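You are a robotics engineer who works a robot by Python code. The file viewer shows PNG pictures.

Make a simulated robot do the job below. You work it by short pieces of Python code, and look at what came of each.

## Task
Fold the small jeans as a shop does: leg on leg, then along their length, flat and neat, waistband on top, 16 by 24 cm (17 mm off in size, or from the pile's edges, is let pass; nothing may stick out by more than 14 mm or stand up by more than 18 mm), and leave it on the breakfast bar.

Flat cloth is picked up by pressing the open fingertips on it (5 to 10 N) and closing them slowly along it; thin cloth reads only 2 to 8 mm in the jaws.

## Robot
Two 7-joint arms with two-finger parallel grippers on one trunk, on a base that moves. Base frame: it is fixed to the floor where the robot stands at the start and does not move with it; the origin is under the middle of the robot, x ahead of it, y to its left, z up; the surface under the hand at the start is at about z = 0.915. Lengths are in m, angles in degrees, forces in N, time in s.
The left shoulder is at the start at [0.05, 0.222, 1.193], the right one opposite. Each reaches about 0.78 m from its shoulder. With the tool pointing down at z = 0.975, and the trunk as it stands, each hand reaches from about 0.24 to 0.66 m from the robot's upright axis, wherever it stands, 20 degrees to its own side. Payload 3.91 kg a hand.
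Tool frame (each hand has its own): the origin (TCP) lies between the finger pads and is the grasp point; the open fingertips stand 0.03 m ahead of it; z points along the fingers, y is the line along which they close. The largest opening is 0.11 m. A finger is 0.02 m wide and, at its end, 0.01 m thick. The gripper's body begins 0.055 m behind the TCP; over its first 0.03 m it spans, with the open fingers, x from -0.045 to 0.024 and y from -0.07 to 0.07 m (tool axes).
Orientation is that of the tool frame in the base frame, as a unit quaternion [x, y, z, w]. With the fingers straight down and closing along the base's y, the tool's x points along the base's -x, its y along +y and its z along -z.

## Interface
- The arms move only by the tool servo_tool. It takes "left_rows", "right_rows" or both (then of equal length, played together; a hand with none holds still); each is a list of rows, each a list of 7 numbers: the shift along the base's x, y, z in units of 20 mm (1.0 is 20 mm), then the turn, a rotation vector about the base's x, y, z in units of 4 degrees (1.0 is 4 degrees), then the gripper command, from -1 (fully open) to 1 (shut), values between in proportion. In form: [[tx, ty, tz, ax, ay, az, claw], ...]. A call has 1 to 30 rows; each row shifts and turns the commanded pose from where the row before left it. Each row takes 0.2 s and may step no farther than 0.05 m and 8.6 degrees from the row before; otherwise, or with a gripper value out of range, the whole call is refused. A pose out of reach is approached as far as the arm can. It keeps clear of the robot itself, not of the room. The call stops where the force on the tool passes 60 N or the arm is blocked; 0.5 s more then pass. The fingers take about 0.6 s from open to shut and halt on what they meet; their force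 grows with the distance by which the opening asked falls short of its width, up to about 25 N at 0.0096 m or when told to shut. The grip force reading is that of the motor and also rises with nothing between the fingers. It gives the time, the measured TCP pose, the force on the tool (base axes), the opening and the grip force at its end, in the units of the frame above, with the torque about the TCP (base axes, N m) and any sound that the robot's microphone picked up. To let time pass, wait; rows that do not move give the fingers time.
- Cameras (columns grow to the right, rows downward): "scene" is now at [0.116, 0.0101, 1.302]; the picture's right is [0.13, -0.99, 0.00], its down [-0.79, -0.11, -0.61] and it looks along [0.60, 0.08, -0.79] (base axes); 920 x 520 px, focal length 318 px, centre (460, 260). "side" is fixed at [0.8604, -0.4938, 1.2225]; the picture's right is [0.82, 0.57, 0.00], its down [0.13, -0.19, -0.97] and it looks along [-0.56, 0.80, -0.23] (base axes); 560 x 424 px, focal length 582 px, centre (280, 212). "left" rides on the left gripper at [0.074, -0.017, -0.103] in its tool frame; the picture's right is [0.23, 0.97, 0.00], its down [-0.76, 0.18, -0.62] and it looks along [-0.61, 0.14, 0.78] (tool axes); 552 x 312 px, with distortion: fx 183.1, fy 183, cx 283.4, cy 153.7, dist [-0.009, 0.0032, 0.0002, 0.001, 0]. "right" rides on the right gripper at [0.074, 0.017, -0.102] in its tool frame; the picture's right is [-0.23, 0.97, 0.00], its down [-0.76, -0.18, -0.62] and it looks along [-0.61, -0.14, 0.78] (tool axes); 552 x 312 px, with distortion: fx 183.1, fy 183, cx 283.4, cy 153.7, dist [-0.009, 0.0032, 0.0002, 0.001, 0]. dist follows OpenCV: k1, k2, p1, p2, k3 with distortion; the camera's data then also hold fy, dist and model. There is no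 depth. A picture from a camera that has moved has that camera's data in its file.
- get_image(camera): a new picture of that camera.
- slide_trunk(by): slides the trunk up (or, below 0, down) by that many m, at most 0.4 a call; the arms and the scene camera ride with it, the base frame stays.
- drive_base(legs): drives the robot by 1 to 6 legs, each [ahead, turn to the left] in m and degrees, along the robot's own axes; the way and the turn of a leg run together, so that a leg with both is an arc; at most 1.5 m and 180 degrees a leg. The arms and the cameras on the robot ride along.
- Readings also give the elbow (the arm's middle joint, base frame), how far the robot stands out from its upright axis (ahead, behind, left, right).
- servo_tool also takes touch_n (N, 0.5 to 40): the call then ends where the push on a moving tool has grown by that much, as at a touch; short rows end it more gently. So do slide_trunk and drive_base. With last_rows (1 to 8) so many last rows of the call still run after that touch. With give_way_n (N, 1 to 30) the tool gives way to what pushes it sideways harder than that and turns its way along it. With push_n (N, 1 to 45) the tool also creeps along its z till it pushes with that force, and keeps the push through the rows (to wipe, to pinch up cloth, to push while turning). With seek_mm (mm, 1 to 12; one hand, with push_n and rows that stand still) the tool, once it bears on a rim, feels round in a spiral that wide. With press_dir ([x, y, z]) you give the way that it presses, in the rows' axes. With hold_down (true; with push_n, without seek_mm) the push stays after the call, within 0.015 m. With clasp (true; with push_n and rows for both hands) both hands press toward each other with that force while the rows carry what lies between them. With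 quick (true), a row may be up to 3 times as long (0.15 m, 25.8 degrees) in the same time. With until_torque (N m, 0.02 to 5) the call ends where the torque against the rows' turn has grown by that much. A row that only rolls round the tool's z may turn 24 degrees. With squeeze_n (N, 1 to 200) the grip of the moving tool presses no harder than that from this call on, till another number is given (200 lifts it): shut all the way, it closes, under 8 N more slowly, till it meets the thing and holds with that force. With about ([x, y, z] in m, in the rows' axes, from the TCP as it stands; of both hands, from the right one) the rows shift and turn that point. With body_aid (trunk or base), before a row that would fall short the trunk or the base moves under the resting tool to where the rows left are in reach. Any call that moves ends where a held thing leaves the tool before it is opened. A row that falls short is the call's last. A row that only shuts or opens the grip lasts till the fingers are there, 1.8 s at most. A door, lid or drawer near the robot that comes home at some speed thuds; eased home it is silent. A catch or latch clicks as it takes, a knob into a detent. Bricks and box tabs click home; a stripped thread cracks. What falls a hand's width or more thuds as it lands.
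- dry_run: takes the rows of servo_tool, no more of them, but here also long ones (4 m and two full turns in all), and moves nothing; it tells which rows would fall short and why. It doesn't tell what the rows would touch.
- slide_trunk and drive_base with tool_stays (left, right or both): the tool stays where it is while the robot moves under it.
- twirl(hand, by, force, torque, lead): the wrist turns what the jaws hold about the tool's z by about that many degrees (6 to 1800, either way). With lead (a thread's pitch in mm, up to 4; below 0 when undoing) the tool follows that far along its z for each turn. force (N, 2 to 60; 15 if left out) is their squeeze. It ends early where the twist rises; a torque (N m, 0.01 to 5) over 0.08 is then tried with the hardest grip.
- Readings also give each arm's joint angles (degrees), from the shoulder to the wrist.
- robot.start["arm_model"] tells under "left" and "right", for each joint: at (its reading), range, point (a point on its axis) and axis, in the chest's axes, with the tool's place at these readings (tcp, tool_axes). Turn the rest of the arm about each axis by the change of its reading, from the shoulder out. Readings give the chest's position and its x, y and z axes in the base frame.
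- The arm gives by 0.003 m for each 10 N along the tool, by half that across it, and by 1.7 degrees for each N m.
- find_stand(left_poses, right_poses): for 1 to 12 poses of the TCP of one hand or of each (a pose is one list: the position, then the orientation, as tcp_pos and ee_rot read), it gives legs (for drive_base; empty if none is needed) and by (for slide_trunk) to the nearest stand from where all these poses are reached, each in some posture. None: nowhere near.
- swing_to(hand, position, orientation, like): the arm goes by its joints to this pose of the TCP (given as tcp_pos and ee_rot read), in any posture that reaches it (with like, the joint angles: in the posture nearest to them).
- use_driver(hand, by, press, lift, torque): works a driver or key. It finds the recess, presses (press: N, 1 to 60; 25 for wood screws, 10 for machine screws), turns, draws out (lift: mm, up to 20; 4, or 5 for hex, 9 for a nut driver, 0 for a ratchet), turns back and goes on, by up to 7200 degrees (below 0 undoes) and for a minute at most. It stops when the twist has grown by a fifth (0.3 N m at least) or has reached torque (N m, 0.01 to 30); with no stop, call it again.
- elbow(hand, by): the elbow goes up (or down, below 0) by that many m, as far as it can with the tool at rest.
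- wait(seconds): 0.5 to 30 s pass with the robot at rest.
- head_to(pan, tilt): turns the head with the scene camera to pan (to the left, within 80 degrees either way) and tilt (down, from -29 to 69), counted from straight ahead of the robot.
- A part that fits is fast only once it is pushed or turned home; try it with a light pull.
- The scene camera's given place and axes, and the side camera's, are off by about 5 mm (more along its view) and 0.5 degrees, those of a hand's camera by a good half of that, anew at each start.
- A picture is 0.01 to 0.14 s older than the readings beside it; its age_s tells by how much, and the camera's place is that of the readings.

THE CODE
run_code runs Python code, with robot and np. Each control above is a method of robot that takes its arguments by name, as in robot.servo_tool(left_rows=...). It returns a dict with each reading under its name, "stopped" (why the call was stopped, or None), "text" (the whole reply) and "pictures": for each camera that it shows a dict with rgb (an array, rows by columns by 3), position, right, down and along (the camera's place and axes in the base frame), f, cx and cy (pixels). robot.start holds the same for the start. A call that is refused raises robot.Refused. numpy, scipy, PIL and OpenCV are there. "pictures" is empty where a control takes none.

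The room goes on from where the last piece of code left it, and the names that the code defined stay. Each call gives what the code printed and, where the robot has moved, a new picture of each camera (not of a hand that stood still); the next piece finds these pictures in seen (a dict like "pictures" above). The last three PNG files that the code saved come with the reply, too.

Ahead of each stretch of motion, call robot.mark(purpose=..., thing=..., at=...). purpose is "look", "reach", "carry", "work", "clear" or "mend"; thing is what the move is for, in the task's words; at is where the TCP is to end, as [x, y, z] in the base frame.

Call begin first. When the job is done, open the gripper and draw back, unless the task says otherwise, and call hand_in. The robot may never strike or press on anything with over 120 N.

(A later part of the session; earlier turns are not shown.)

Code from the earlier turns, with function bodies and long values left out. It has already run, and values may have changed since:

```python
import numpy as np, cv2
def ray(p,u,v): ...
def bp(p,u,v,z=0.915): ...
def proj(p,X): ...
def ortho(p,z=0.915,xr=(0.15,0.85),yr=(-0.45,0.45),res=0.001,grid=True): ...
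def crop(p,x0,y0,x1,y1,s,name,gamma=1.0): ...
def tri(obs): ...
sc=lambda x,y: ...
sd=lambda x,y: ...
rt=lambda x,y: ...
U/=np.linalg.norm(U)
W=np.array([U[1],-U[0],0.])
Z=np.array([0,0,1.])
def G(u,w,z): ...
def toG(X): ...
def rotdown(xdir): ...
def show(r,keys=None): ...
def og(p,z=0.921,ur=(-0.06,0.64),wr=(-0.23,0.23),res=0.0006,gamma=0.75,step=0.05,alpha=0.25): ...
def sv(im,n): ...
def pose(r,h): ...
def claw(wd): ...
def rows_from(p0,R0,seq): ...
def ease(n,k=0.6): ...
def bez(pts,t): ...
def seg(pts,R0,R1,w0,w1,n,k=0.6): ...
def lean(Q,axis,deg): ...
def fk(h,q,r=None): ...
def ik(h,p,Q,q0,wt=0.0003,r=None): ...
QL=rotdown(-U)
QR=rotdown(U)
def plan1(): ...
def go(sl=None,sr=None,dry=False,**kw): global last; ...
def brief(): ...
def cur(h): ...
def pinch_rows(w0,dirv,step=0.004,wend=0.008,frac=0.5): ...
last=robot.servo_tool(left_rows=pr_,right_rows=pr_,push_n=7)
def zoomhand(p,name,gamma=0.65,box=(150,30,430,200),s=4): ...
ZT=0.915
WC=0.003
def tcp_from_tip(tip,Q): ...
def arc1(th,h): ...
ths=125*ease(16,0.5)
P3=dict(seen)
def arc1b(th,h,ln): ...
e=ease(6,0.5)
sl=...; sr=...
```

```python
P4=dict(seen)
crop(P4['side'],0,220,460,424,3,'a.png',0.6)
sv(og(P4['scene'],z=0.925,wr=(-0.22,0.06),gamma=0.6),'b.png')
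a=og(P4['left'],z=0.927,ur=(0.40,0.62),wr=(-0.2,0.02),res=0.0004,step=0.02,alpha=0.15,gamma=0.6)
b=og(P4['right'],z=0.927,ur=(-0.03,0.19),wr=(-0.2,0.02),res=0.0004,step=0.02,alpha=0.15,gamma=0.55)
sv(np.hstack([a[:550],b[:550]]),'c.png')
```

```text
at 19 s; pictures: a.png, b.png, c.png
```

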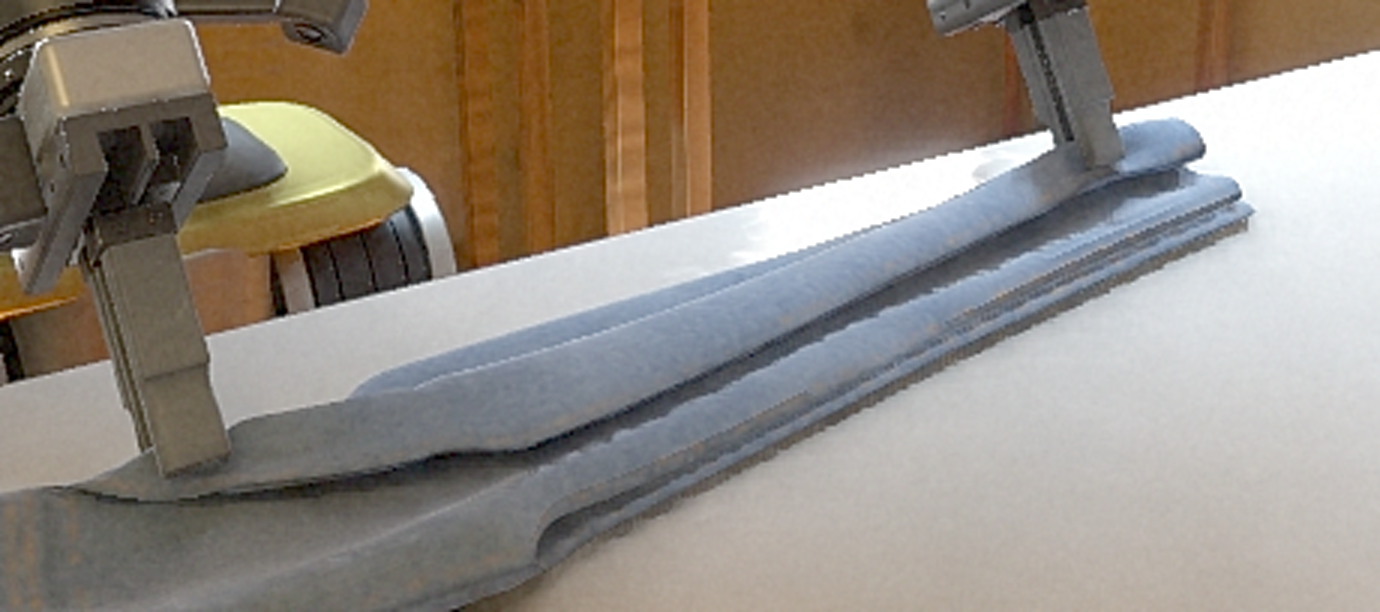

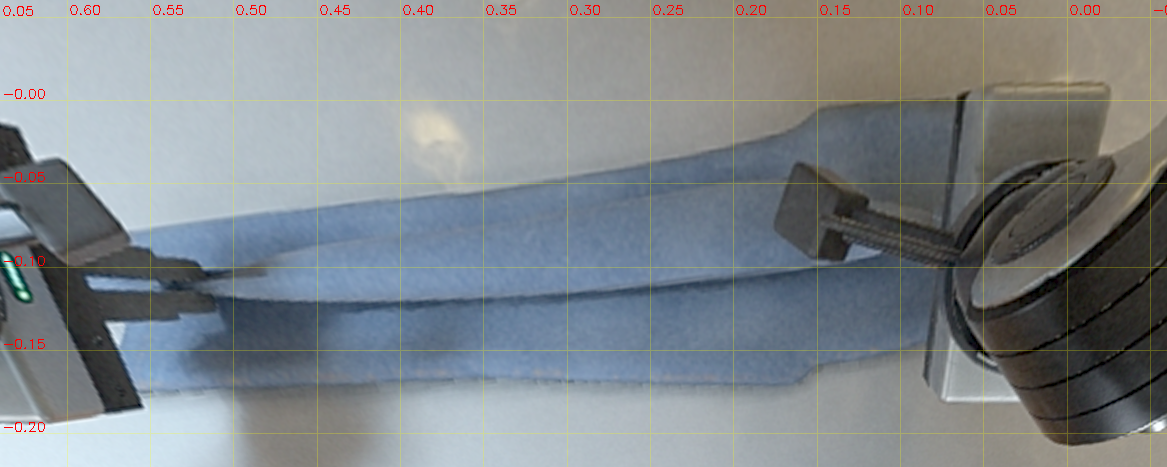

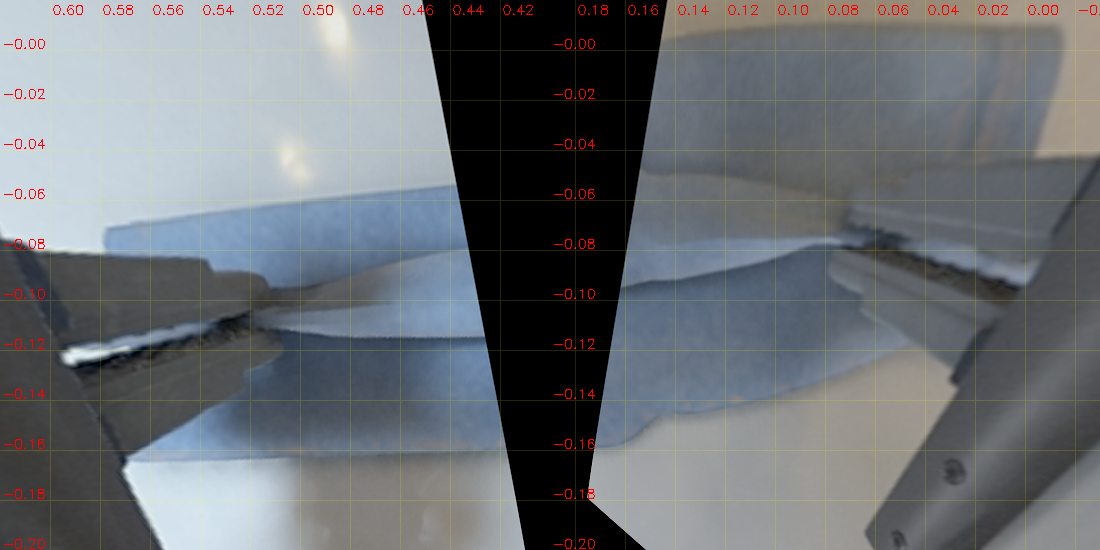

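```python
robot.mark(purpose="clear",thing="small jeans",at=list(G(0.53,-0.15,1.05)))
def rel(h,Q0,end):
    p,Q=cur(h); y=Q.as_matrix()[:,1]; y=y*np.sign(y@W)
    s=[(p+0.002*Z,Q,claw(0.014)),(p+0.004*Z-0.003*W,Q,claw(0.024)),(p+0.008*Z-0.006*W,Q,claw(0.034))]
    s+=seg([s[-1][0],s[-1][0]+0.035*Z-0.02*W,end],Q,Q0,0.034,0.045,7,0.5)
    return s
sl=rel('left',QL,G(0.53,-0.15,1.05)); sr=rel('right',QR,G(0.04,-0.12,1.05))
tx=go(sl,sr,dry=True);print(tx)
if 'short' not in tx: go(sl,sr)
```

```text
every row is in reach
t 22.1 stopped None
  left [ 0.5308 -0.1497  1.0502] F [-0.8, -0.9, -1.4] wd 0.0438 gf 0.0
  right [ 0.0394 -0.1196  1.0499] F [0.4, -1.7, -0.5] wd 0.0454 gf 0.0
at 22 s; pictures: scene, right, left, side
```

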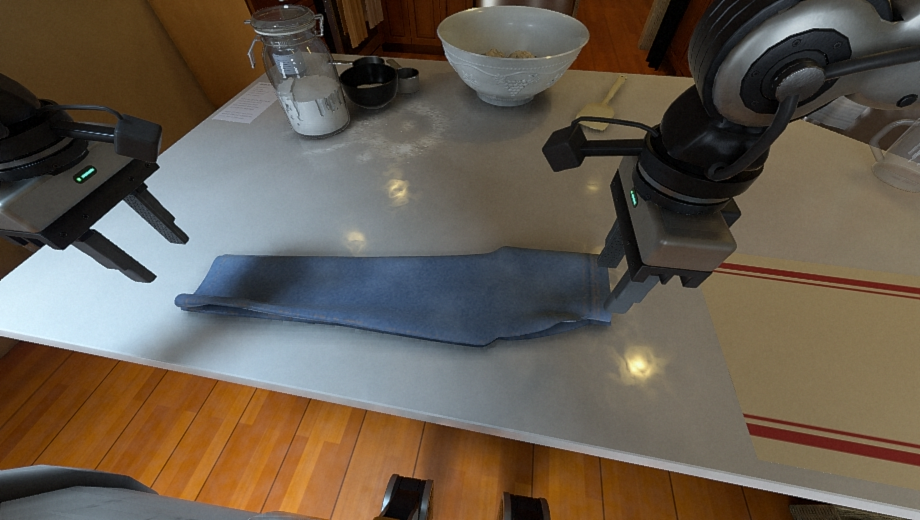

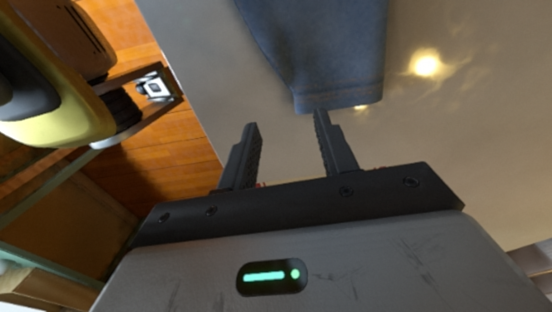

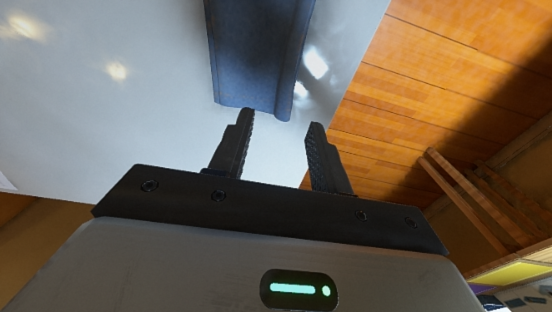

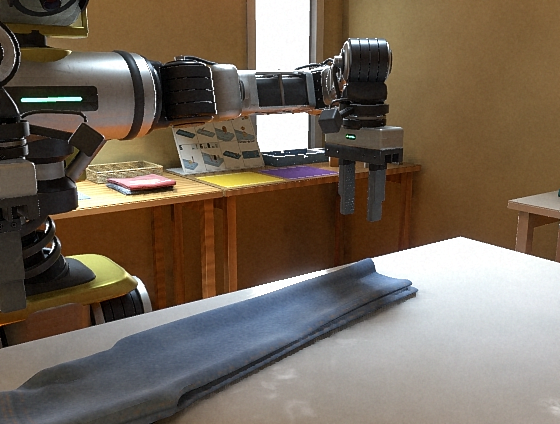

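```python
P5=dict(seen)
crop(P5['side'],0,220,460,424,3,'a.png',0.6)
sv(np.vstack([og(P5['scene'],z=0.925,wr=(-0.21,0.04),gamma=0.6),cv2.resize((255*(P5['scene']['rgb'][225:365,160:627]/255.)**0.6).astype(np.uint8),(1167,350),interpolation=cv2.INTER_CUBIC)]),'b.png')
a=og(P5['left'],z=0.927,ur=(0.40,0.62),wr=(-0.2,0.02),res=0.0004,step=0.02,alpha=0.15,gamma=0.6)
b=og(P5['right'],z=0.927,ur=(-0.03,0.19),wr=(-0.2,0.02),res=0.0004,step=0.02,alpha=0.15,gamma=0.55)
sv(np.hstack([a[:550],b[:550]]),'c.png')
```

```text
at 22 s; pictures: a.png, b.png, c.png
```

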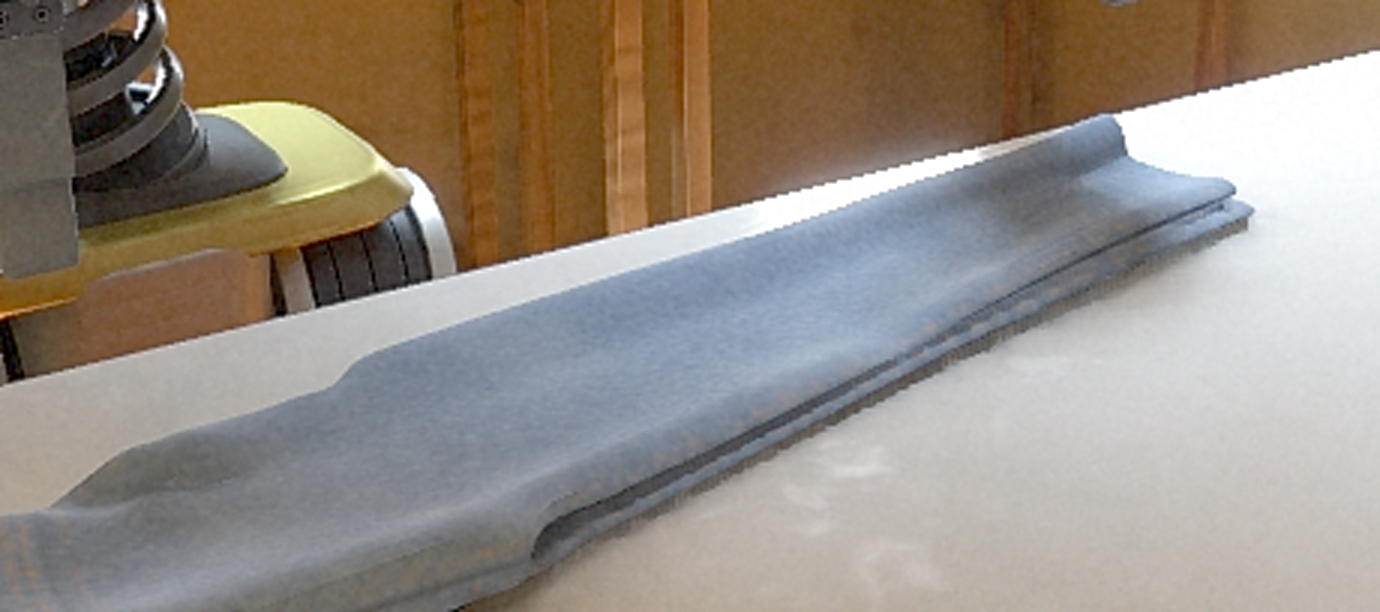

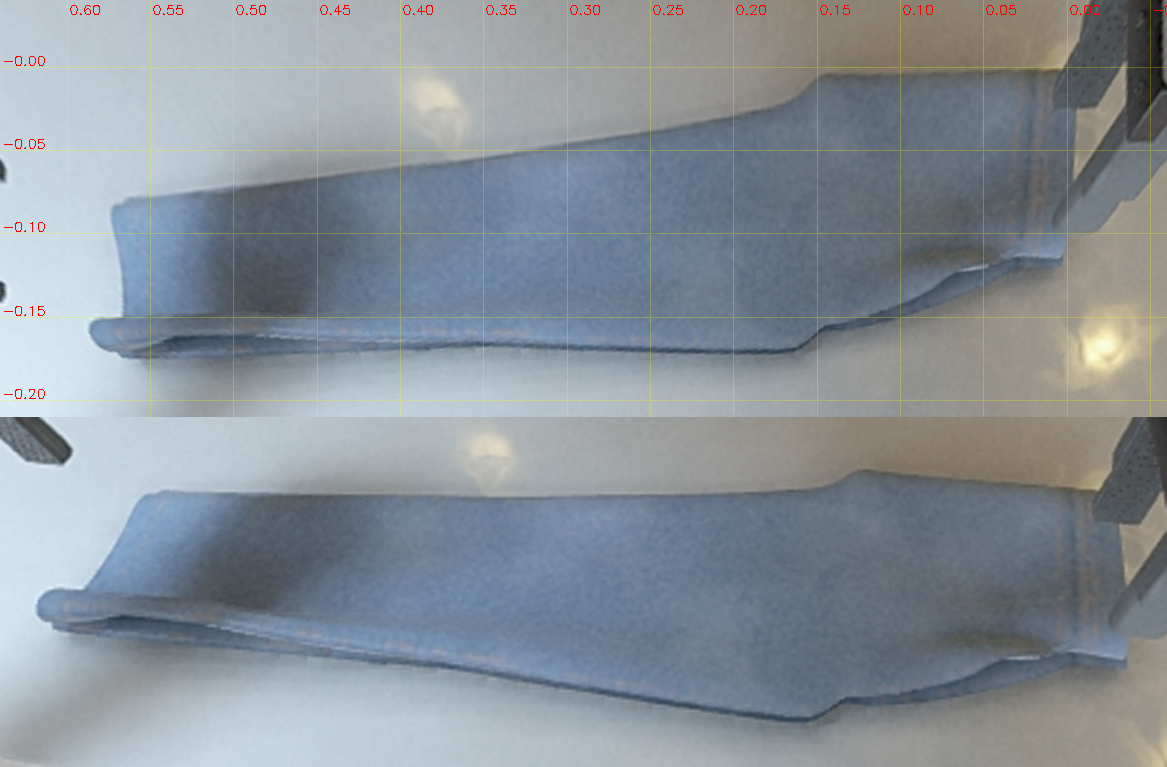

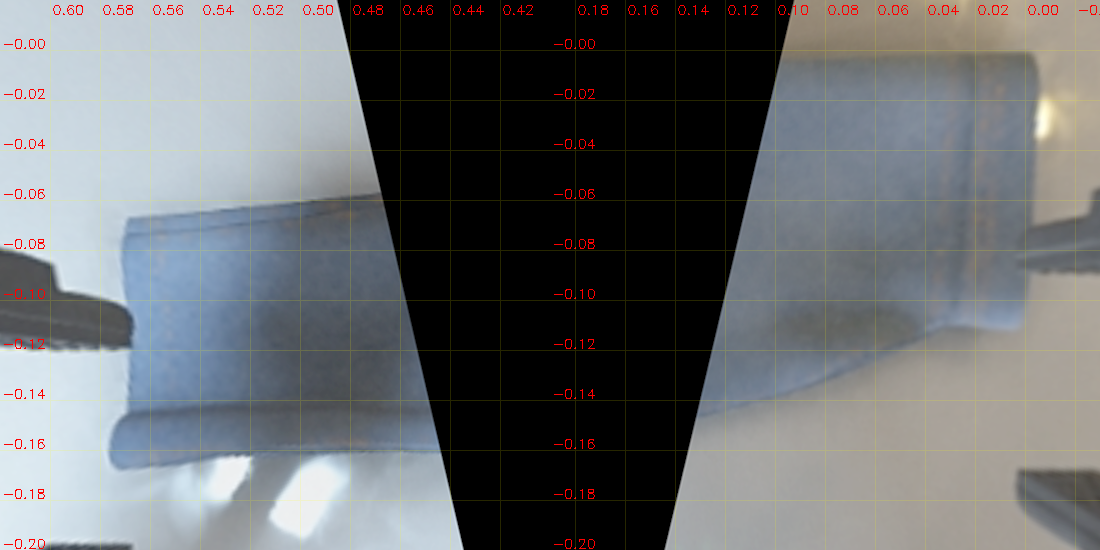

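```python
print(np.cross(W,-Z)@U, last['left_joint angles'])
sgU=np.sign(np.cross(W,-Z)@U)   # turn about W by +: tips go to sgU*U
def hempath(Q0,lmax,u0=0.529,wv=-0.117,uend=0.418,hend=0.035,n=14):
    s=[]
    for t in ease(n,0.5):
        tip=bez([G(u0,wv,ZT+0.006),G(u0-0.003,wv,ZT+0.06),G(uend+0.03,wv,ZT+0.085),G(uend,wv,ZT+hend)],t)
        Q=lean(Q0,W,sgU*lmax*np.clip((t-0.1)/0.8,0,1)); s.append((tcp_from_tip(tip,Q),Q,1.0))
    return s
for sg in(1,-1):
    Q0=rotdown(sg*W); p,Q=cur('left')
    s=seg([p,G(0.542,-0.117,1.03),G(0.542,-0.117,0.98)],Q,Q0,0.044,0.038,12,0.2)+[(G(0.542,-0.117,0.95),Q0,0.3)]
    for lm in(50,40,30):
        print(sg,lm,go(s+hempath(Q0,lm),dry=True))
```

```text
1.0 [101.5, 93.2, -90.5, 128.5, -83.5, 99.0, -54.4]
1 50 every row is in reach
1 40 every row is in reach
1 30 every row is in reach
-1 50 every row is in reach
-1 40 every row is in reach
-1 30 every row is in reach
at 22 s; pictures: scene, side
```

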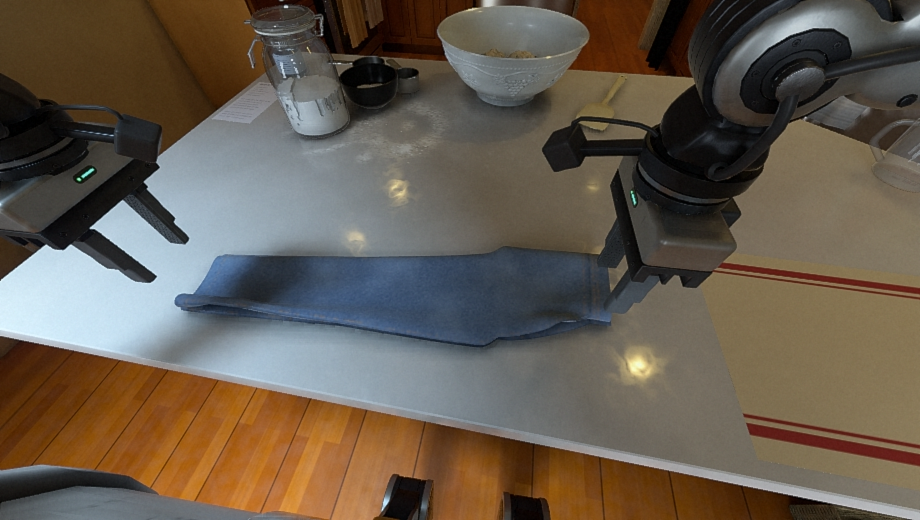

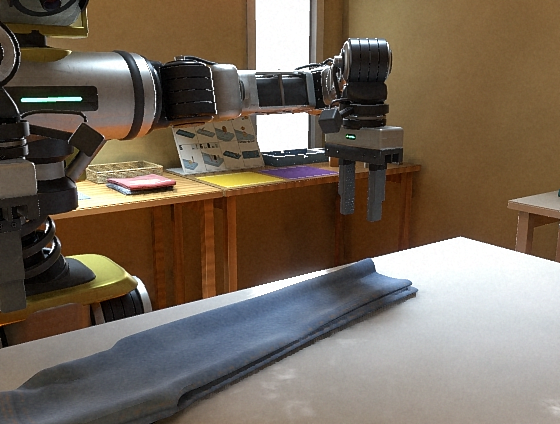

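```python
QH=rotdown(W)
robot.mark(purpose="reach",thing="small jeans",at=list(G(0.542,-0.115,0.975)))
p,Q=cur('left'); sl=seg([p,G(0.542,-0.115,1.03),G(0.542,-0.115,0.975)],Q,QH,0.044,0.038,12,0.2)
p,Q=cur('right'); sr=seg([p,G(-0.05,-0.12,1.10),G(-0.21,-0.11,1.10)],Q,QR,0.045,0.045,12,0.6)
tx=go(sl,sr,dry=True);print(tx)
if 'short' not in tx: go(sl,sr)
P6={c:robot.get_image(camera=c)['pictures'][c] for c in('left','scene','side')}
sv(og(P6['left'],z=0.921,ur=(0.44,0.62),wr=(-0.19,-0.04),res=0.0002,step=0.01,alpha=0.12),'a.png')
```

```text
every row is in reach
t 24.9 stopped None
  left [ 0.5419 -0.1152  0.9751] F [0.4, -1.1, -1.1] wd 0.0378 gf 0.1
  right [-0.2102 -0.1102  1.0995] F [-0.4, -1.1, -1.0] wd 0.0454 gf 0.1
at 25 s; pictures: scene, right, left, side, a.png
```

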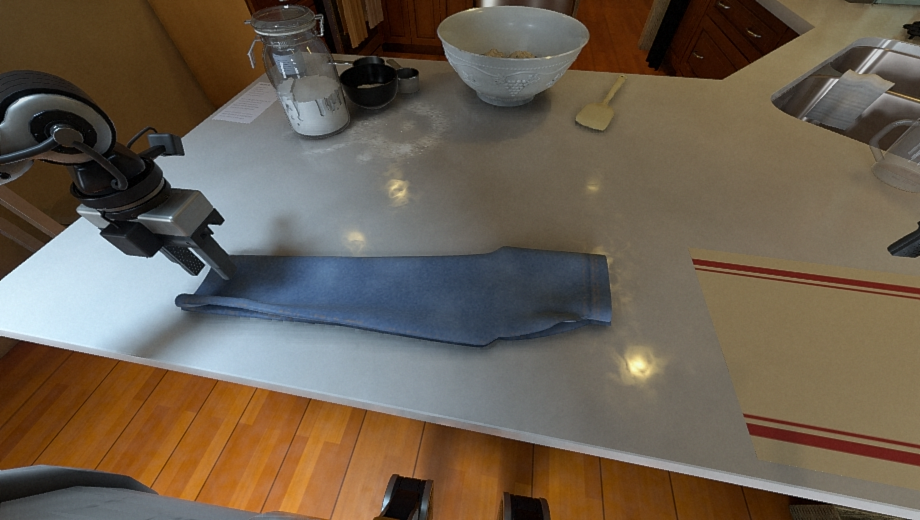

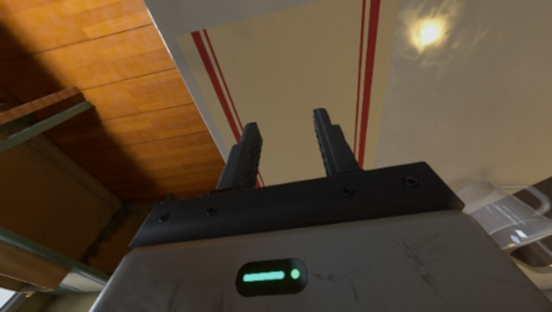

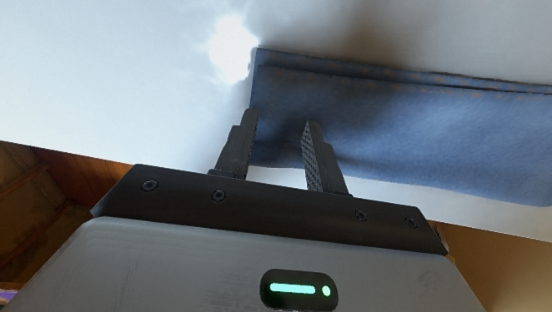

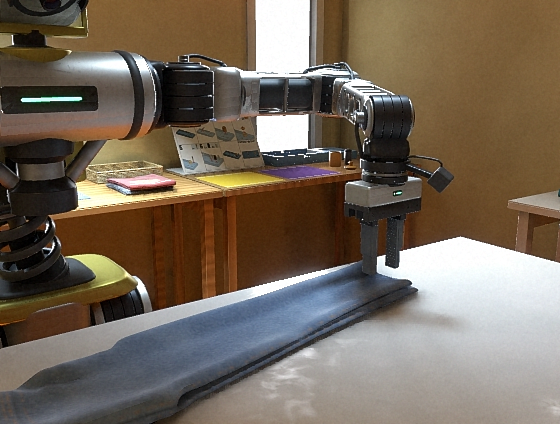

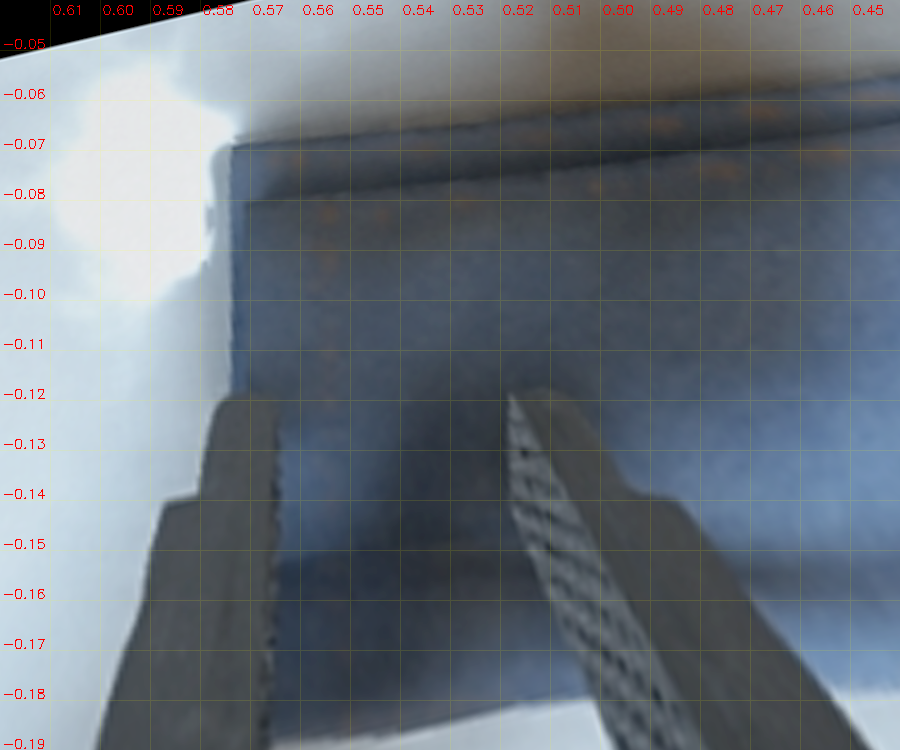

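```python
robot.mark(purpose="reach",thing="small jeans",at=list(G(0.544,-0.116,0.951)))
p,Q=cur('left'); go(seg([p,G(0.544,-0.116,0.957)],Q,QH,0.038,0.038,2))
last=robot.servo_tool(left_rows=[[0,0,0,0,0,0,claw(0.038)]]*5,push_n=7); brief()
assert last['left_wrist_force'][2]>4
robot.mark(purpose="work",thing="small jeans",at=list(G(0.531,-0.116,0.951)))
last=robot.servo_tool(left_rows=pinch_rows(0.038,-U,wend=0.010),push_n=7); brief()
zoomhand(robot.get_image(camera='left')['pictures']['left'],'left.png',box=(180,20,460,190))
crop(robot.get_image(camera='side')['pictures']['side'],270,230,450,340,6,'a.png',0.6)
```

```text
t 25.8 stopped None
  left [ 0.5443 -0.1165  0.9568] F [0.9, 1.0, -0.9] wd 0.0378 gf 0.1
  right [-0.2096 -0.1103  1.0996] F [-0.8, -0.8, -0.4] wd 0.0454 gf 0.1
t 26.9 stopped None
  left [ 0.544  -0.1161  0.9511] F [1.1, 1.0, 6.8] wd 0.0378 gf 0.0
  right [-0.2099 -0.1105  1.0995] F [-0.7, -0.9, -0.3] wd 0.0454 gf 0.1
t 29.1 stopped None
  left [ 0.5305 -0.1151  0.9506] F [1.2, 3.6, 7.6] wd 0.0061 gf 13.6
  right [-0.2099 -0.1105  1.0996] F [-0.7, -0.8, -0.4] wd 0.0454 gf 0.1
at 29 s; pictures: scene, left, side, left.png, a.png
```

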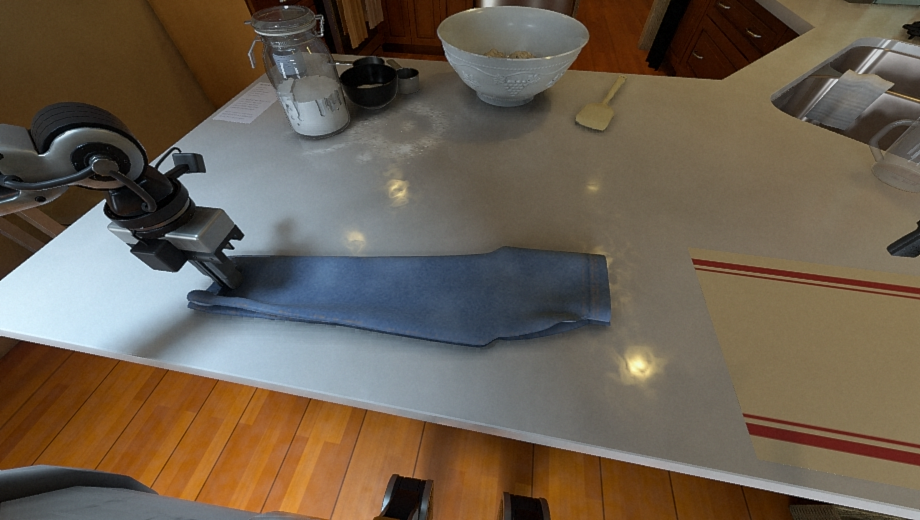

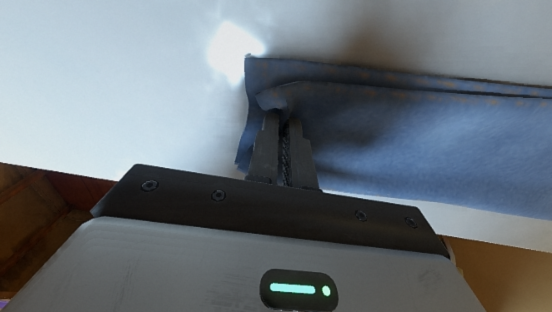

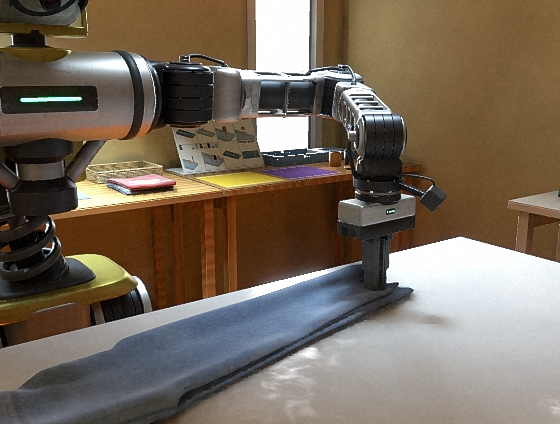

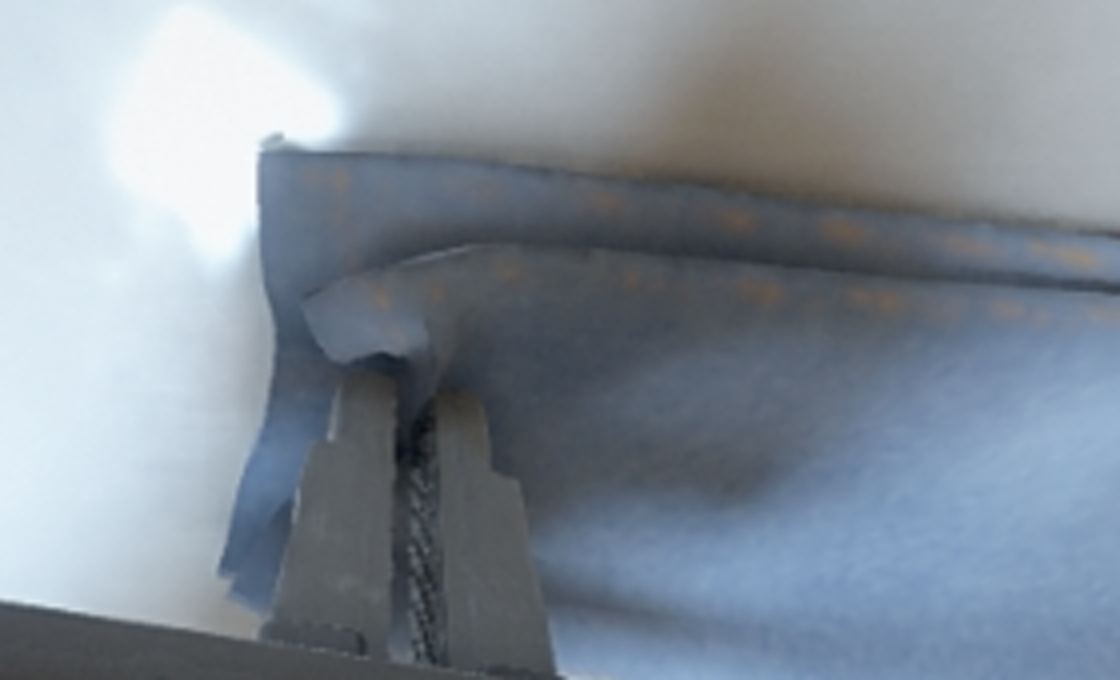

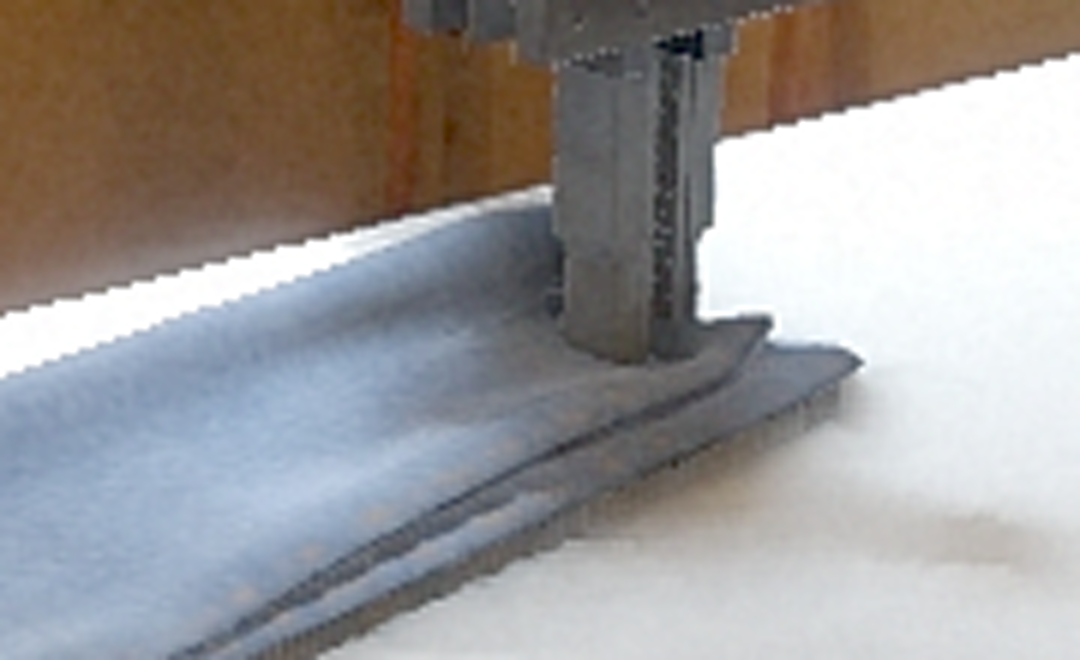

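```python
HP=hempath(QH,50,u0=0.5305,wv=-0.1155)
robot.mark(purpose="work",thing="small jeans",at=list(HP[3][0]))
go(HP[:4])
zoomhand(robot.get_image(camera='left')['pictures']['left'],'left.png',box=(180,0,460,190))
crop(robot.get_image(camera='side')['pictures']['side'],270,210,450,340,6,'a.png',0.6)
crop(robot.get_image(camera='scene')['pictures']['scene'],150,220,330,340,6,'b.png',0.6)
```

```text
t 30.6 stopped None
  left [ 0.5115 -0.1169  0.9807] F [2.3, 1.0, -0.2] wd 0.0054 gf 25.4
  right [-0.2097 -0.1102  1.0997] F [-0.7, -1.0, -0.4] wd 0.0454 gf 0.0
at 31 s; pictures: scene, left, side, left.png, a.png, b.png
```

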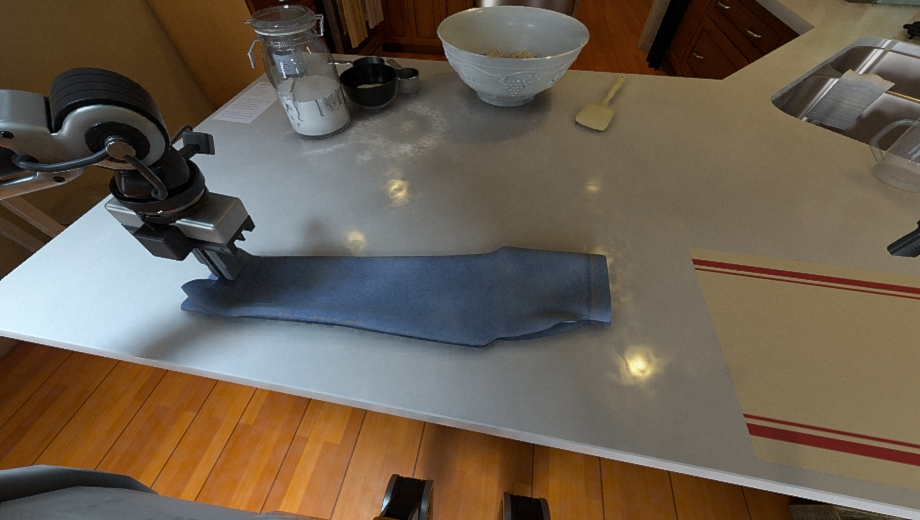

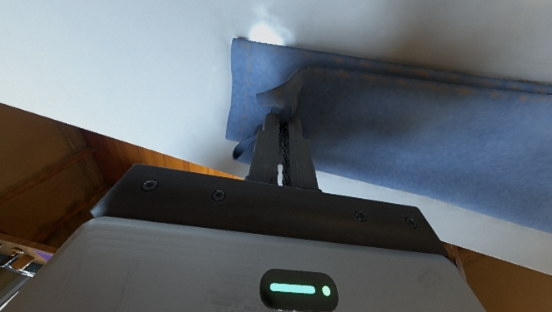

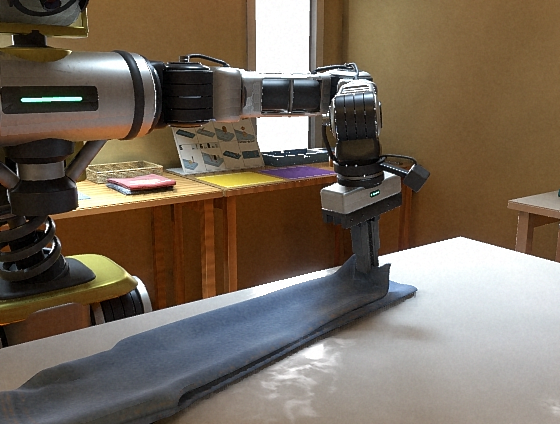

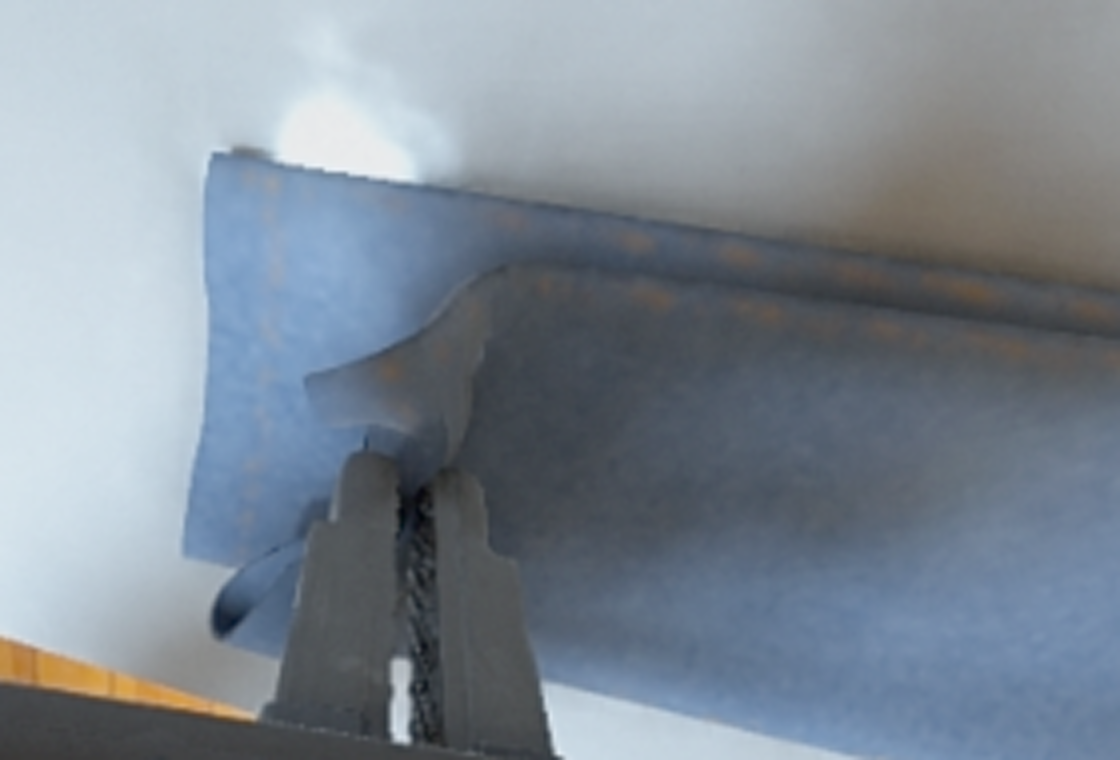

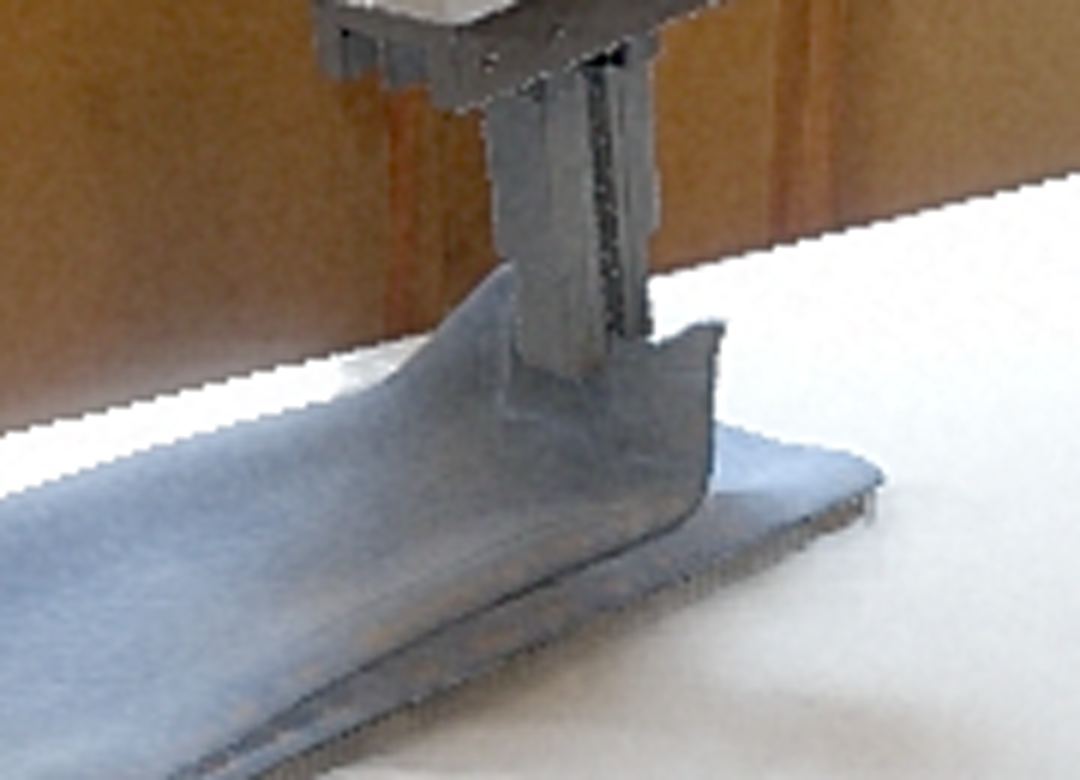

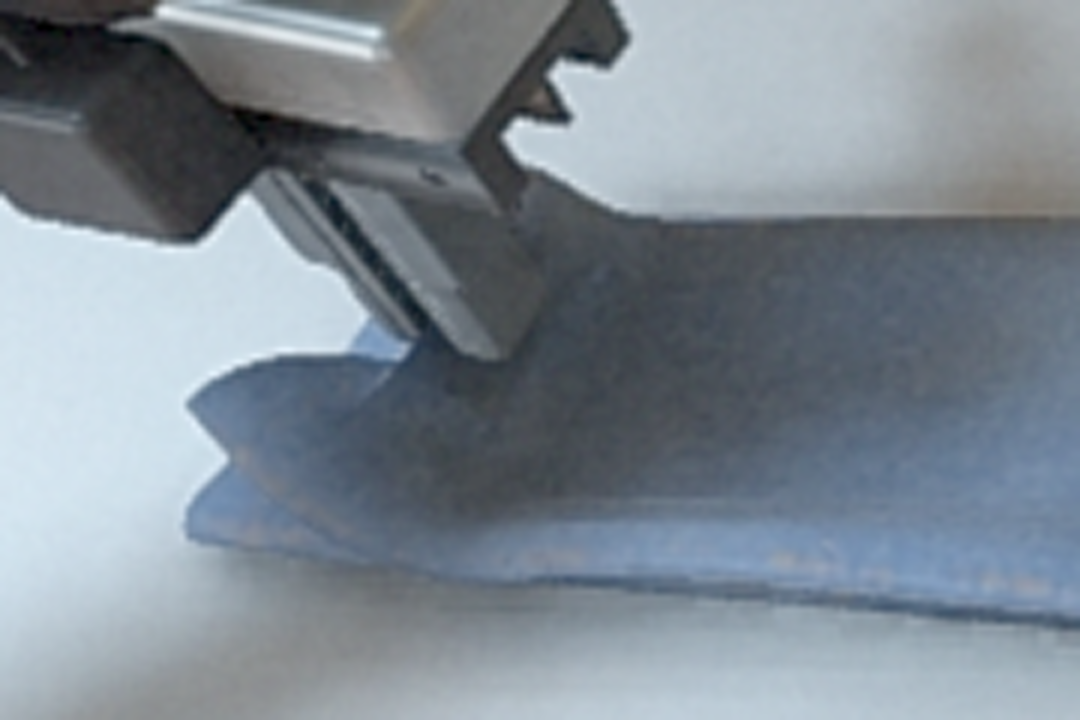

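```python
def hempath2(Q0,lmax,u0,w0,w1,uend,hend,ts,h0=0.006):
    s=[]
    for t in ts:
        wv=w0+(w1-w0)*t
        tip=bez([G(u0,wv,ZT+h0),G(u0-0.003,wv,ZT+0.06),G(uend+0.03,wv,ZT+0.085),G(uend,wv,ZT+hend)],t)
        Q=lean(Q0,W,sgU*lmax*np.clip((t-0.1)/0.8,0,1)); s.append((tcp_from_tip(tip,Q),Q,1.0))
    return s
t0=ease(14,0.5)[3]
s=hempath2(QH,50,0.5305,-0.1165,-0.112,0.414,0.036,t0+(1-t0)*ease(11,0.4))
robot.mark(purpose="work",thing="small jeans",at=list(s[-1][0]))
go(s)
def look3(sb=(220,210,440,350),cb=(150,200,400,350),hb=(130,0,470,200)):
    global PP
    PP={c:robot.get_image(camera=c)['pictures'][c] for c in('left','scene','side')}
    crop(PP['left'],*hb,3.3,'left.png',0.6); crop(PP['side'],*sb,1100/(sb[2]-sb[0]),'a.png',0.6); crop(PP['scene'],*cb,1100/(cb[2]-cb[0]),'b.png',0.6)
look3()
```

```text
t 33.3 stopped None
  left [ 0.391  -0.1117  0.97  ] F [1.0, -0.8, 0.3] wd 0.0048 gf 25.6
  right [-0.2098 -0.11    1.0996] F [1.2, -1.2, -1.7] wd 0.0454 gf 0.1
at 33 s; pictures: scene, left, side, left.png, a.png, b.png
```

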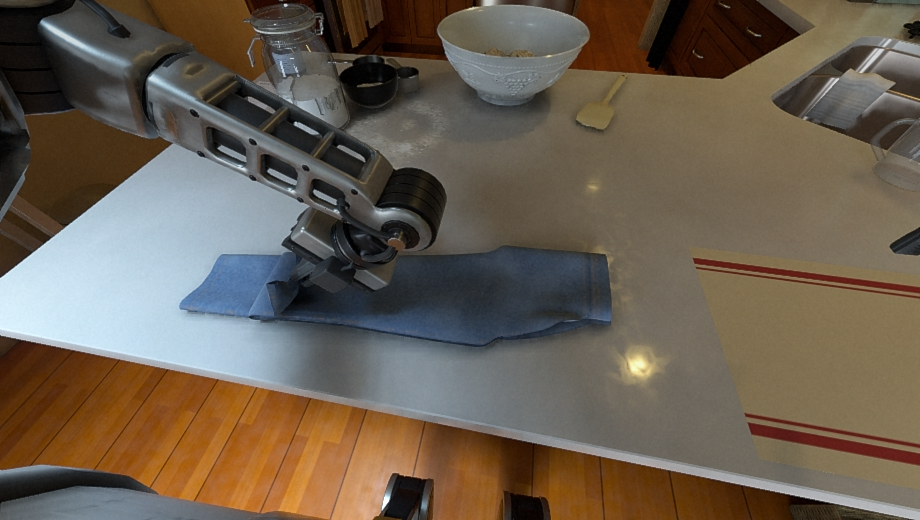

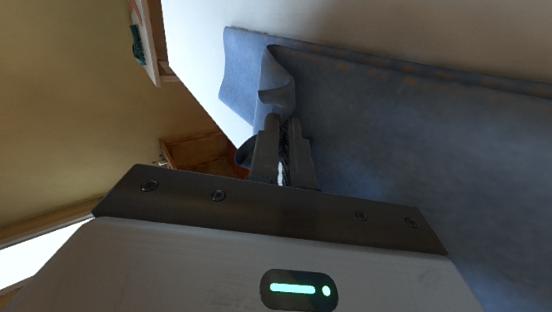

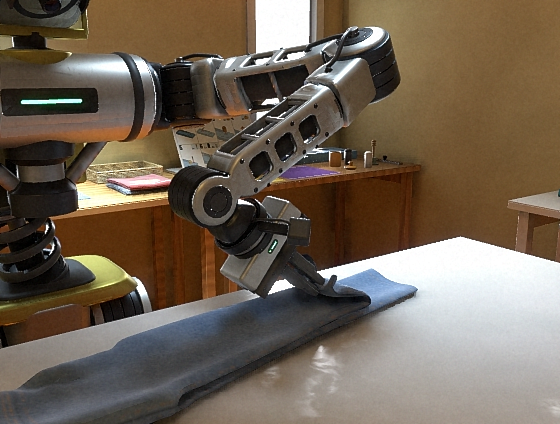

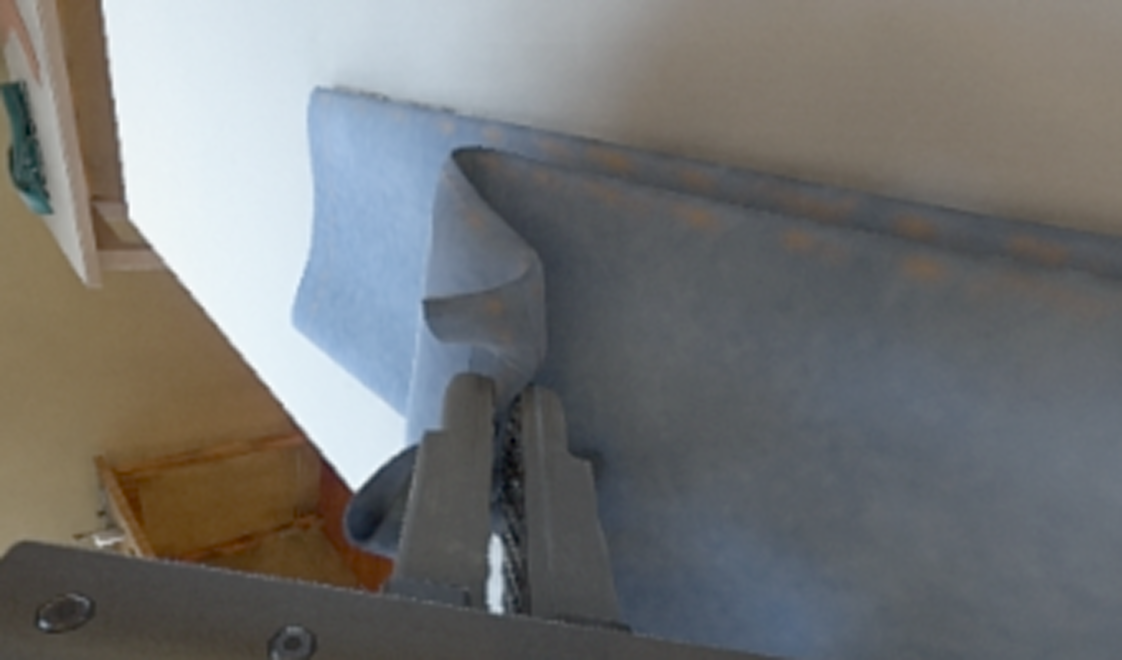

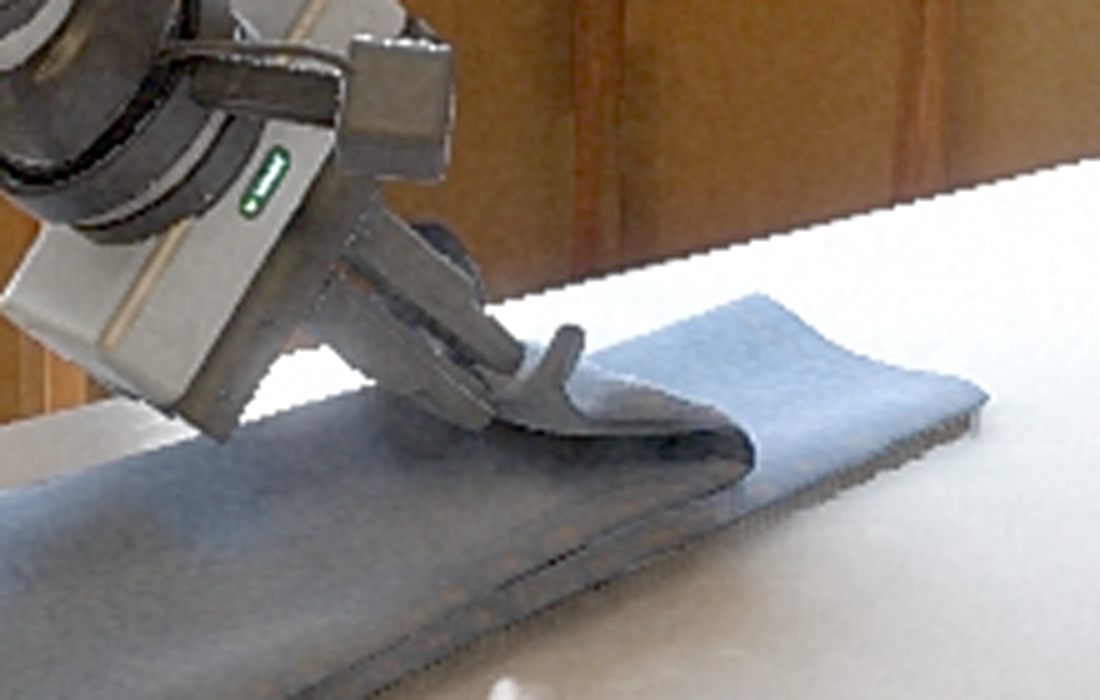

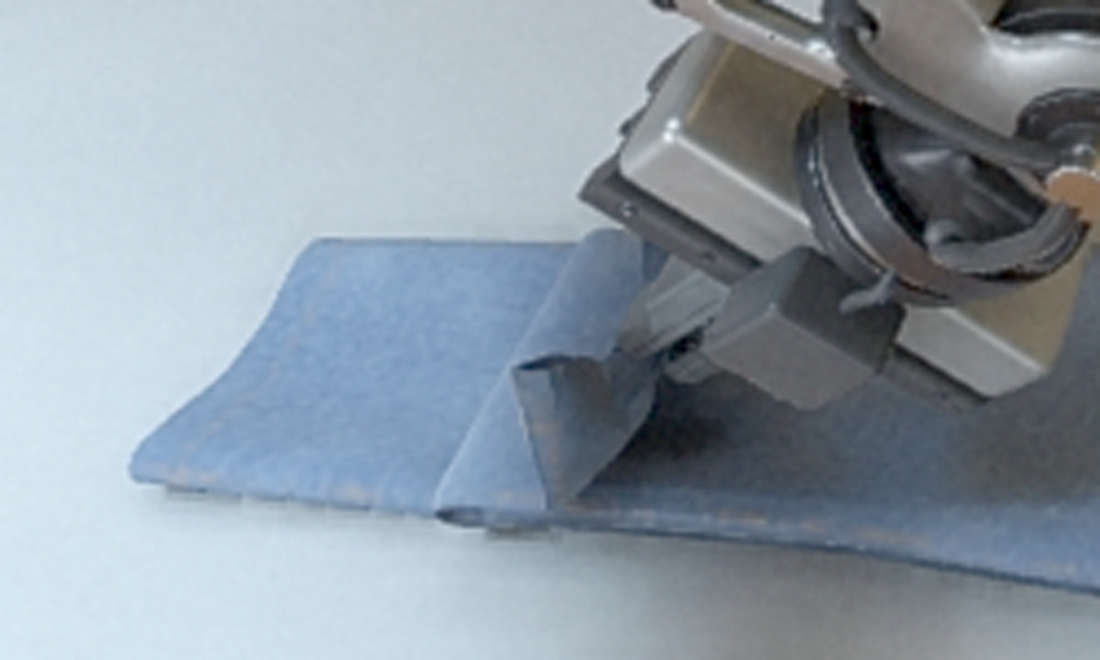

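```python
def px(p,box,s,x,y): return (p,box[0]+(x+.5)/s-.5,box[1]+(y+.5)/s-.5)
sb=(220,210,440,350);cb=(150,200,400,350);hb=(130,0,470,200)
X,e=tri([px(PP['left'],hb,3.3,455,153),px(PP['side'],sb,5,752,455)]);print('far apex',toG(X),e)
print('near apex',toG(bp(*px(PP['scene'],cb,4.4,437,512),z=0.932)),'far',toG(bp(*px(PP['scene'],cb,4.4,585,235),z=0.935)))
print('hem corners',toG(bp(*px(PP['scene'],cb,4.4,130,468),z=0.923)),toG(bp(*px(PP['scene'],cb,4.4,315,241),z=0.925)))
sv(og(PP['scene'],z=0.93,ur=(0.3,0.62),wr=(-0.2,-0.02),res=0.0003,step=0.02,alpha=0.15),'a.png')
```

```text
far apex [ 0.46726833 -0.06774611  0.93407786] [array([3.5, 2. ]), array([ 1.7, -2. ])]
near apex [ 0.46467784 -0.17497519  0.932     ] far [ 0.46837891 -0.07357361  0.935     ]
hem corners [ 0.57257722 -0.17021518  0.923     ] [ 0.56660151 -0.08179584  0.925     ]
at 33 s; pictures: a.png
```

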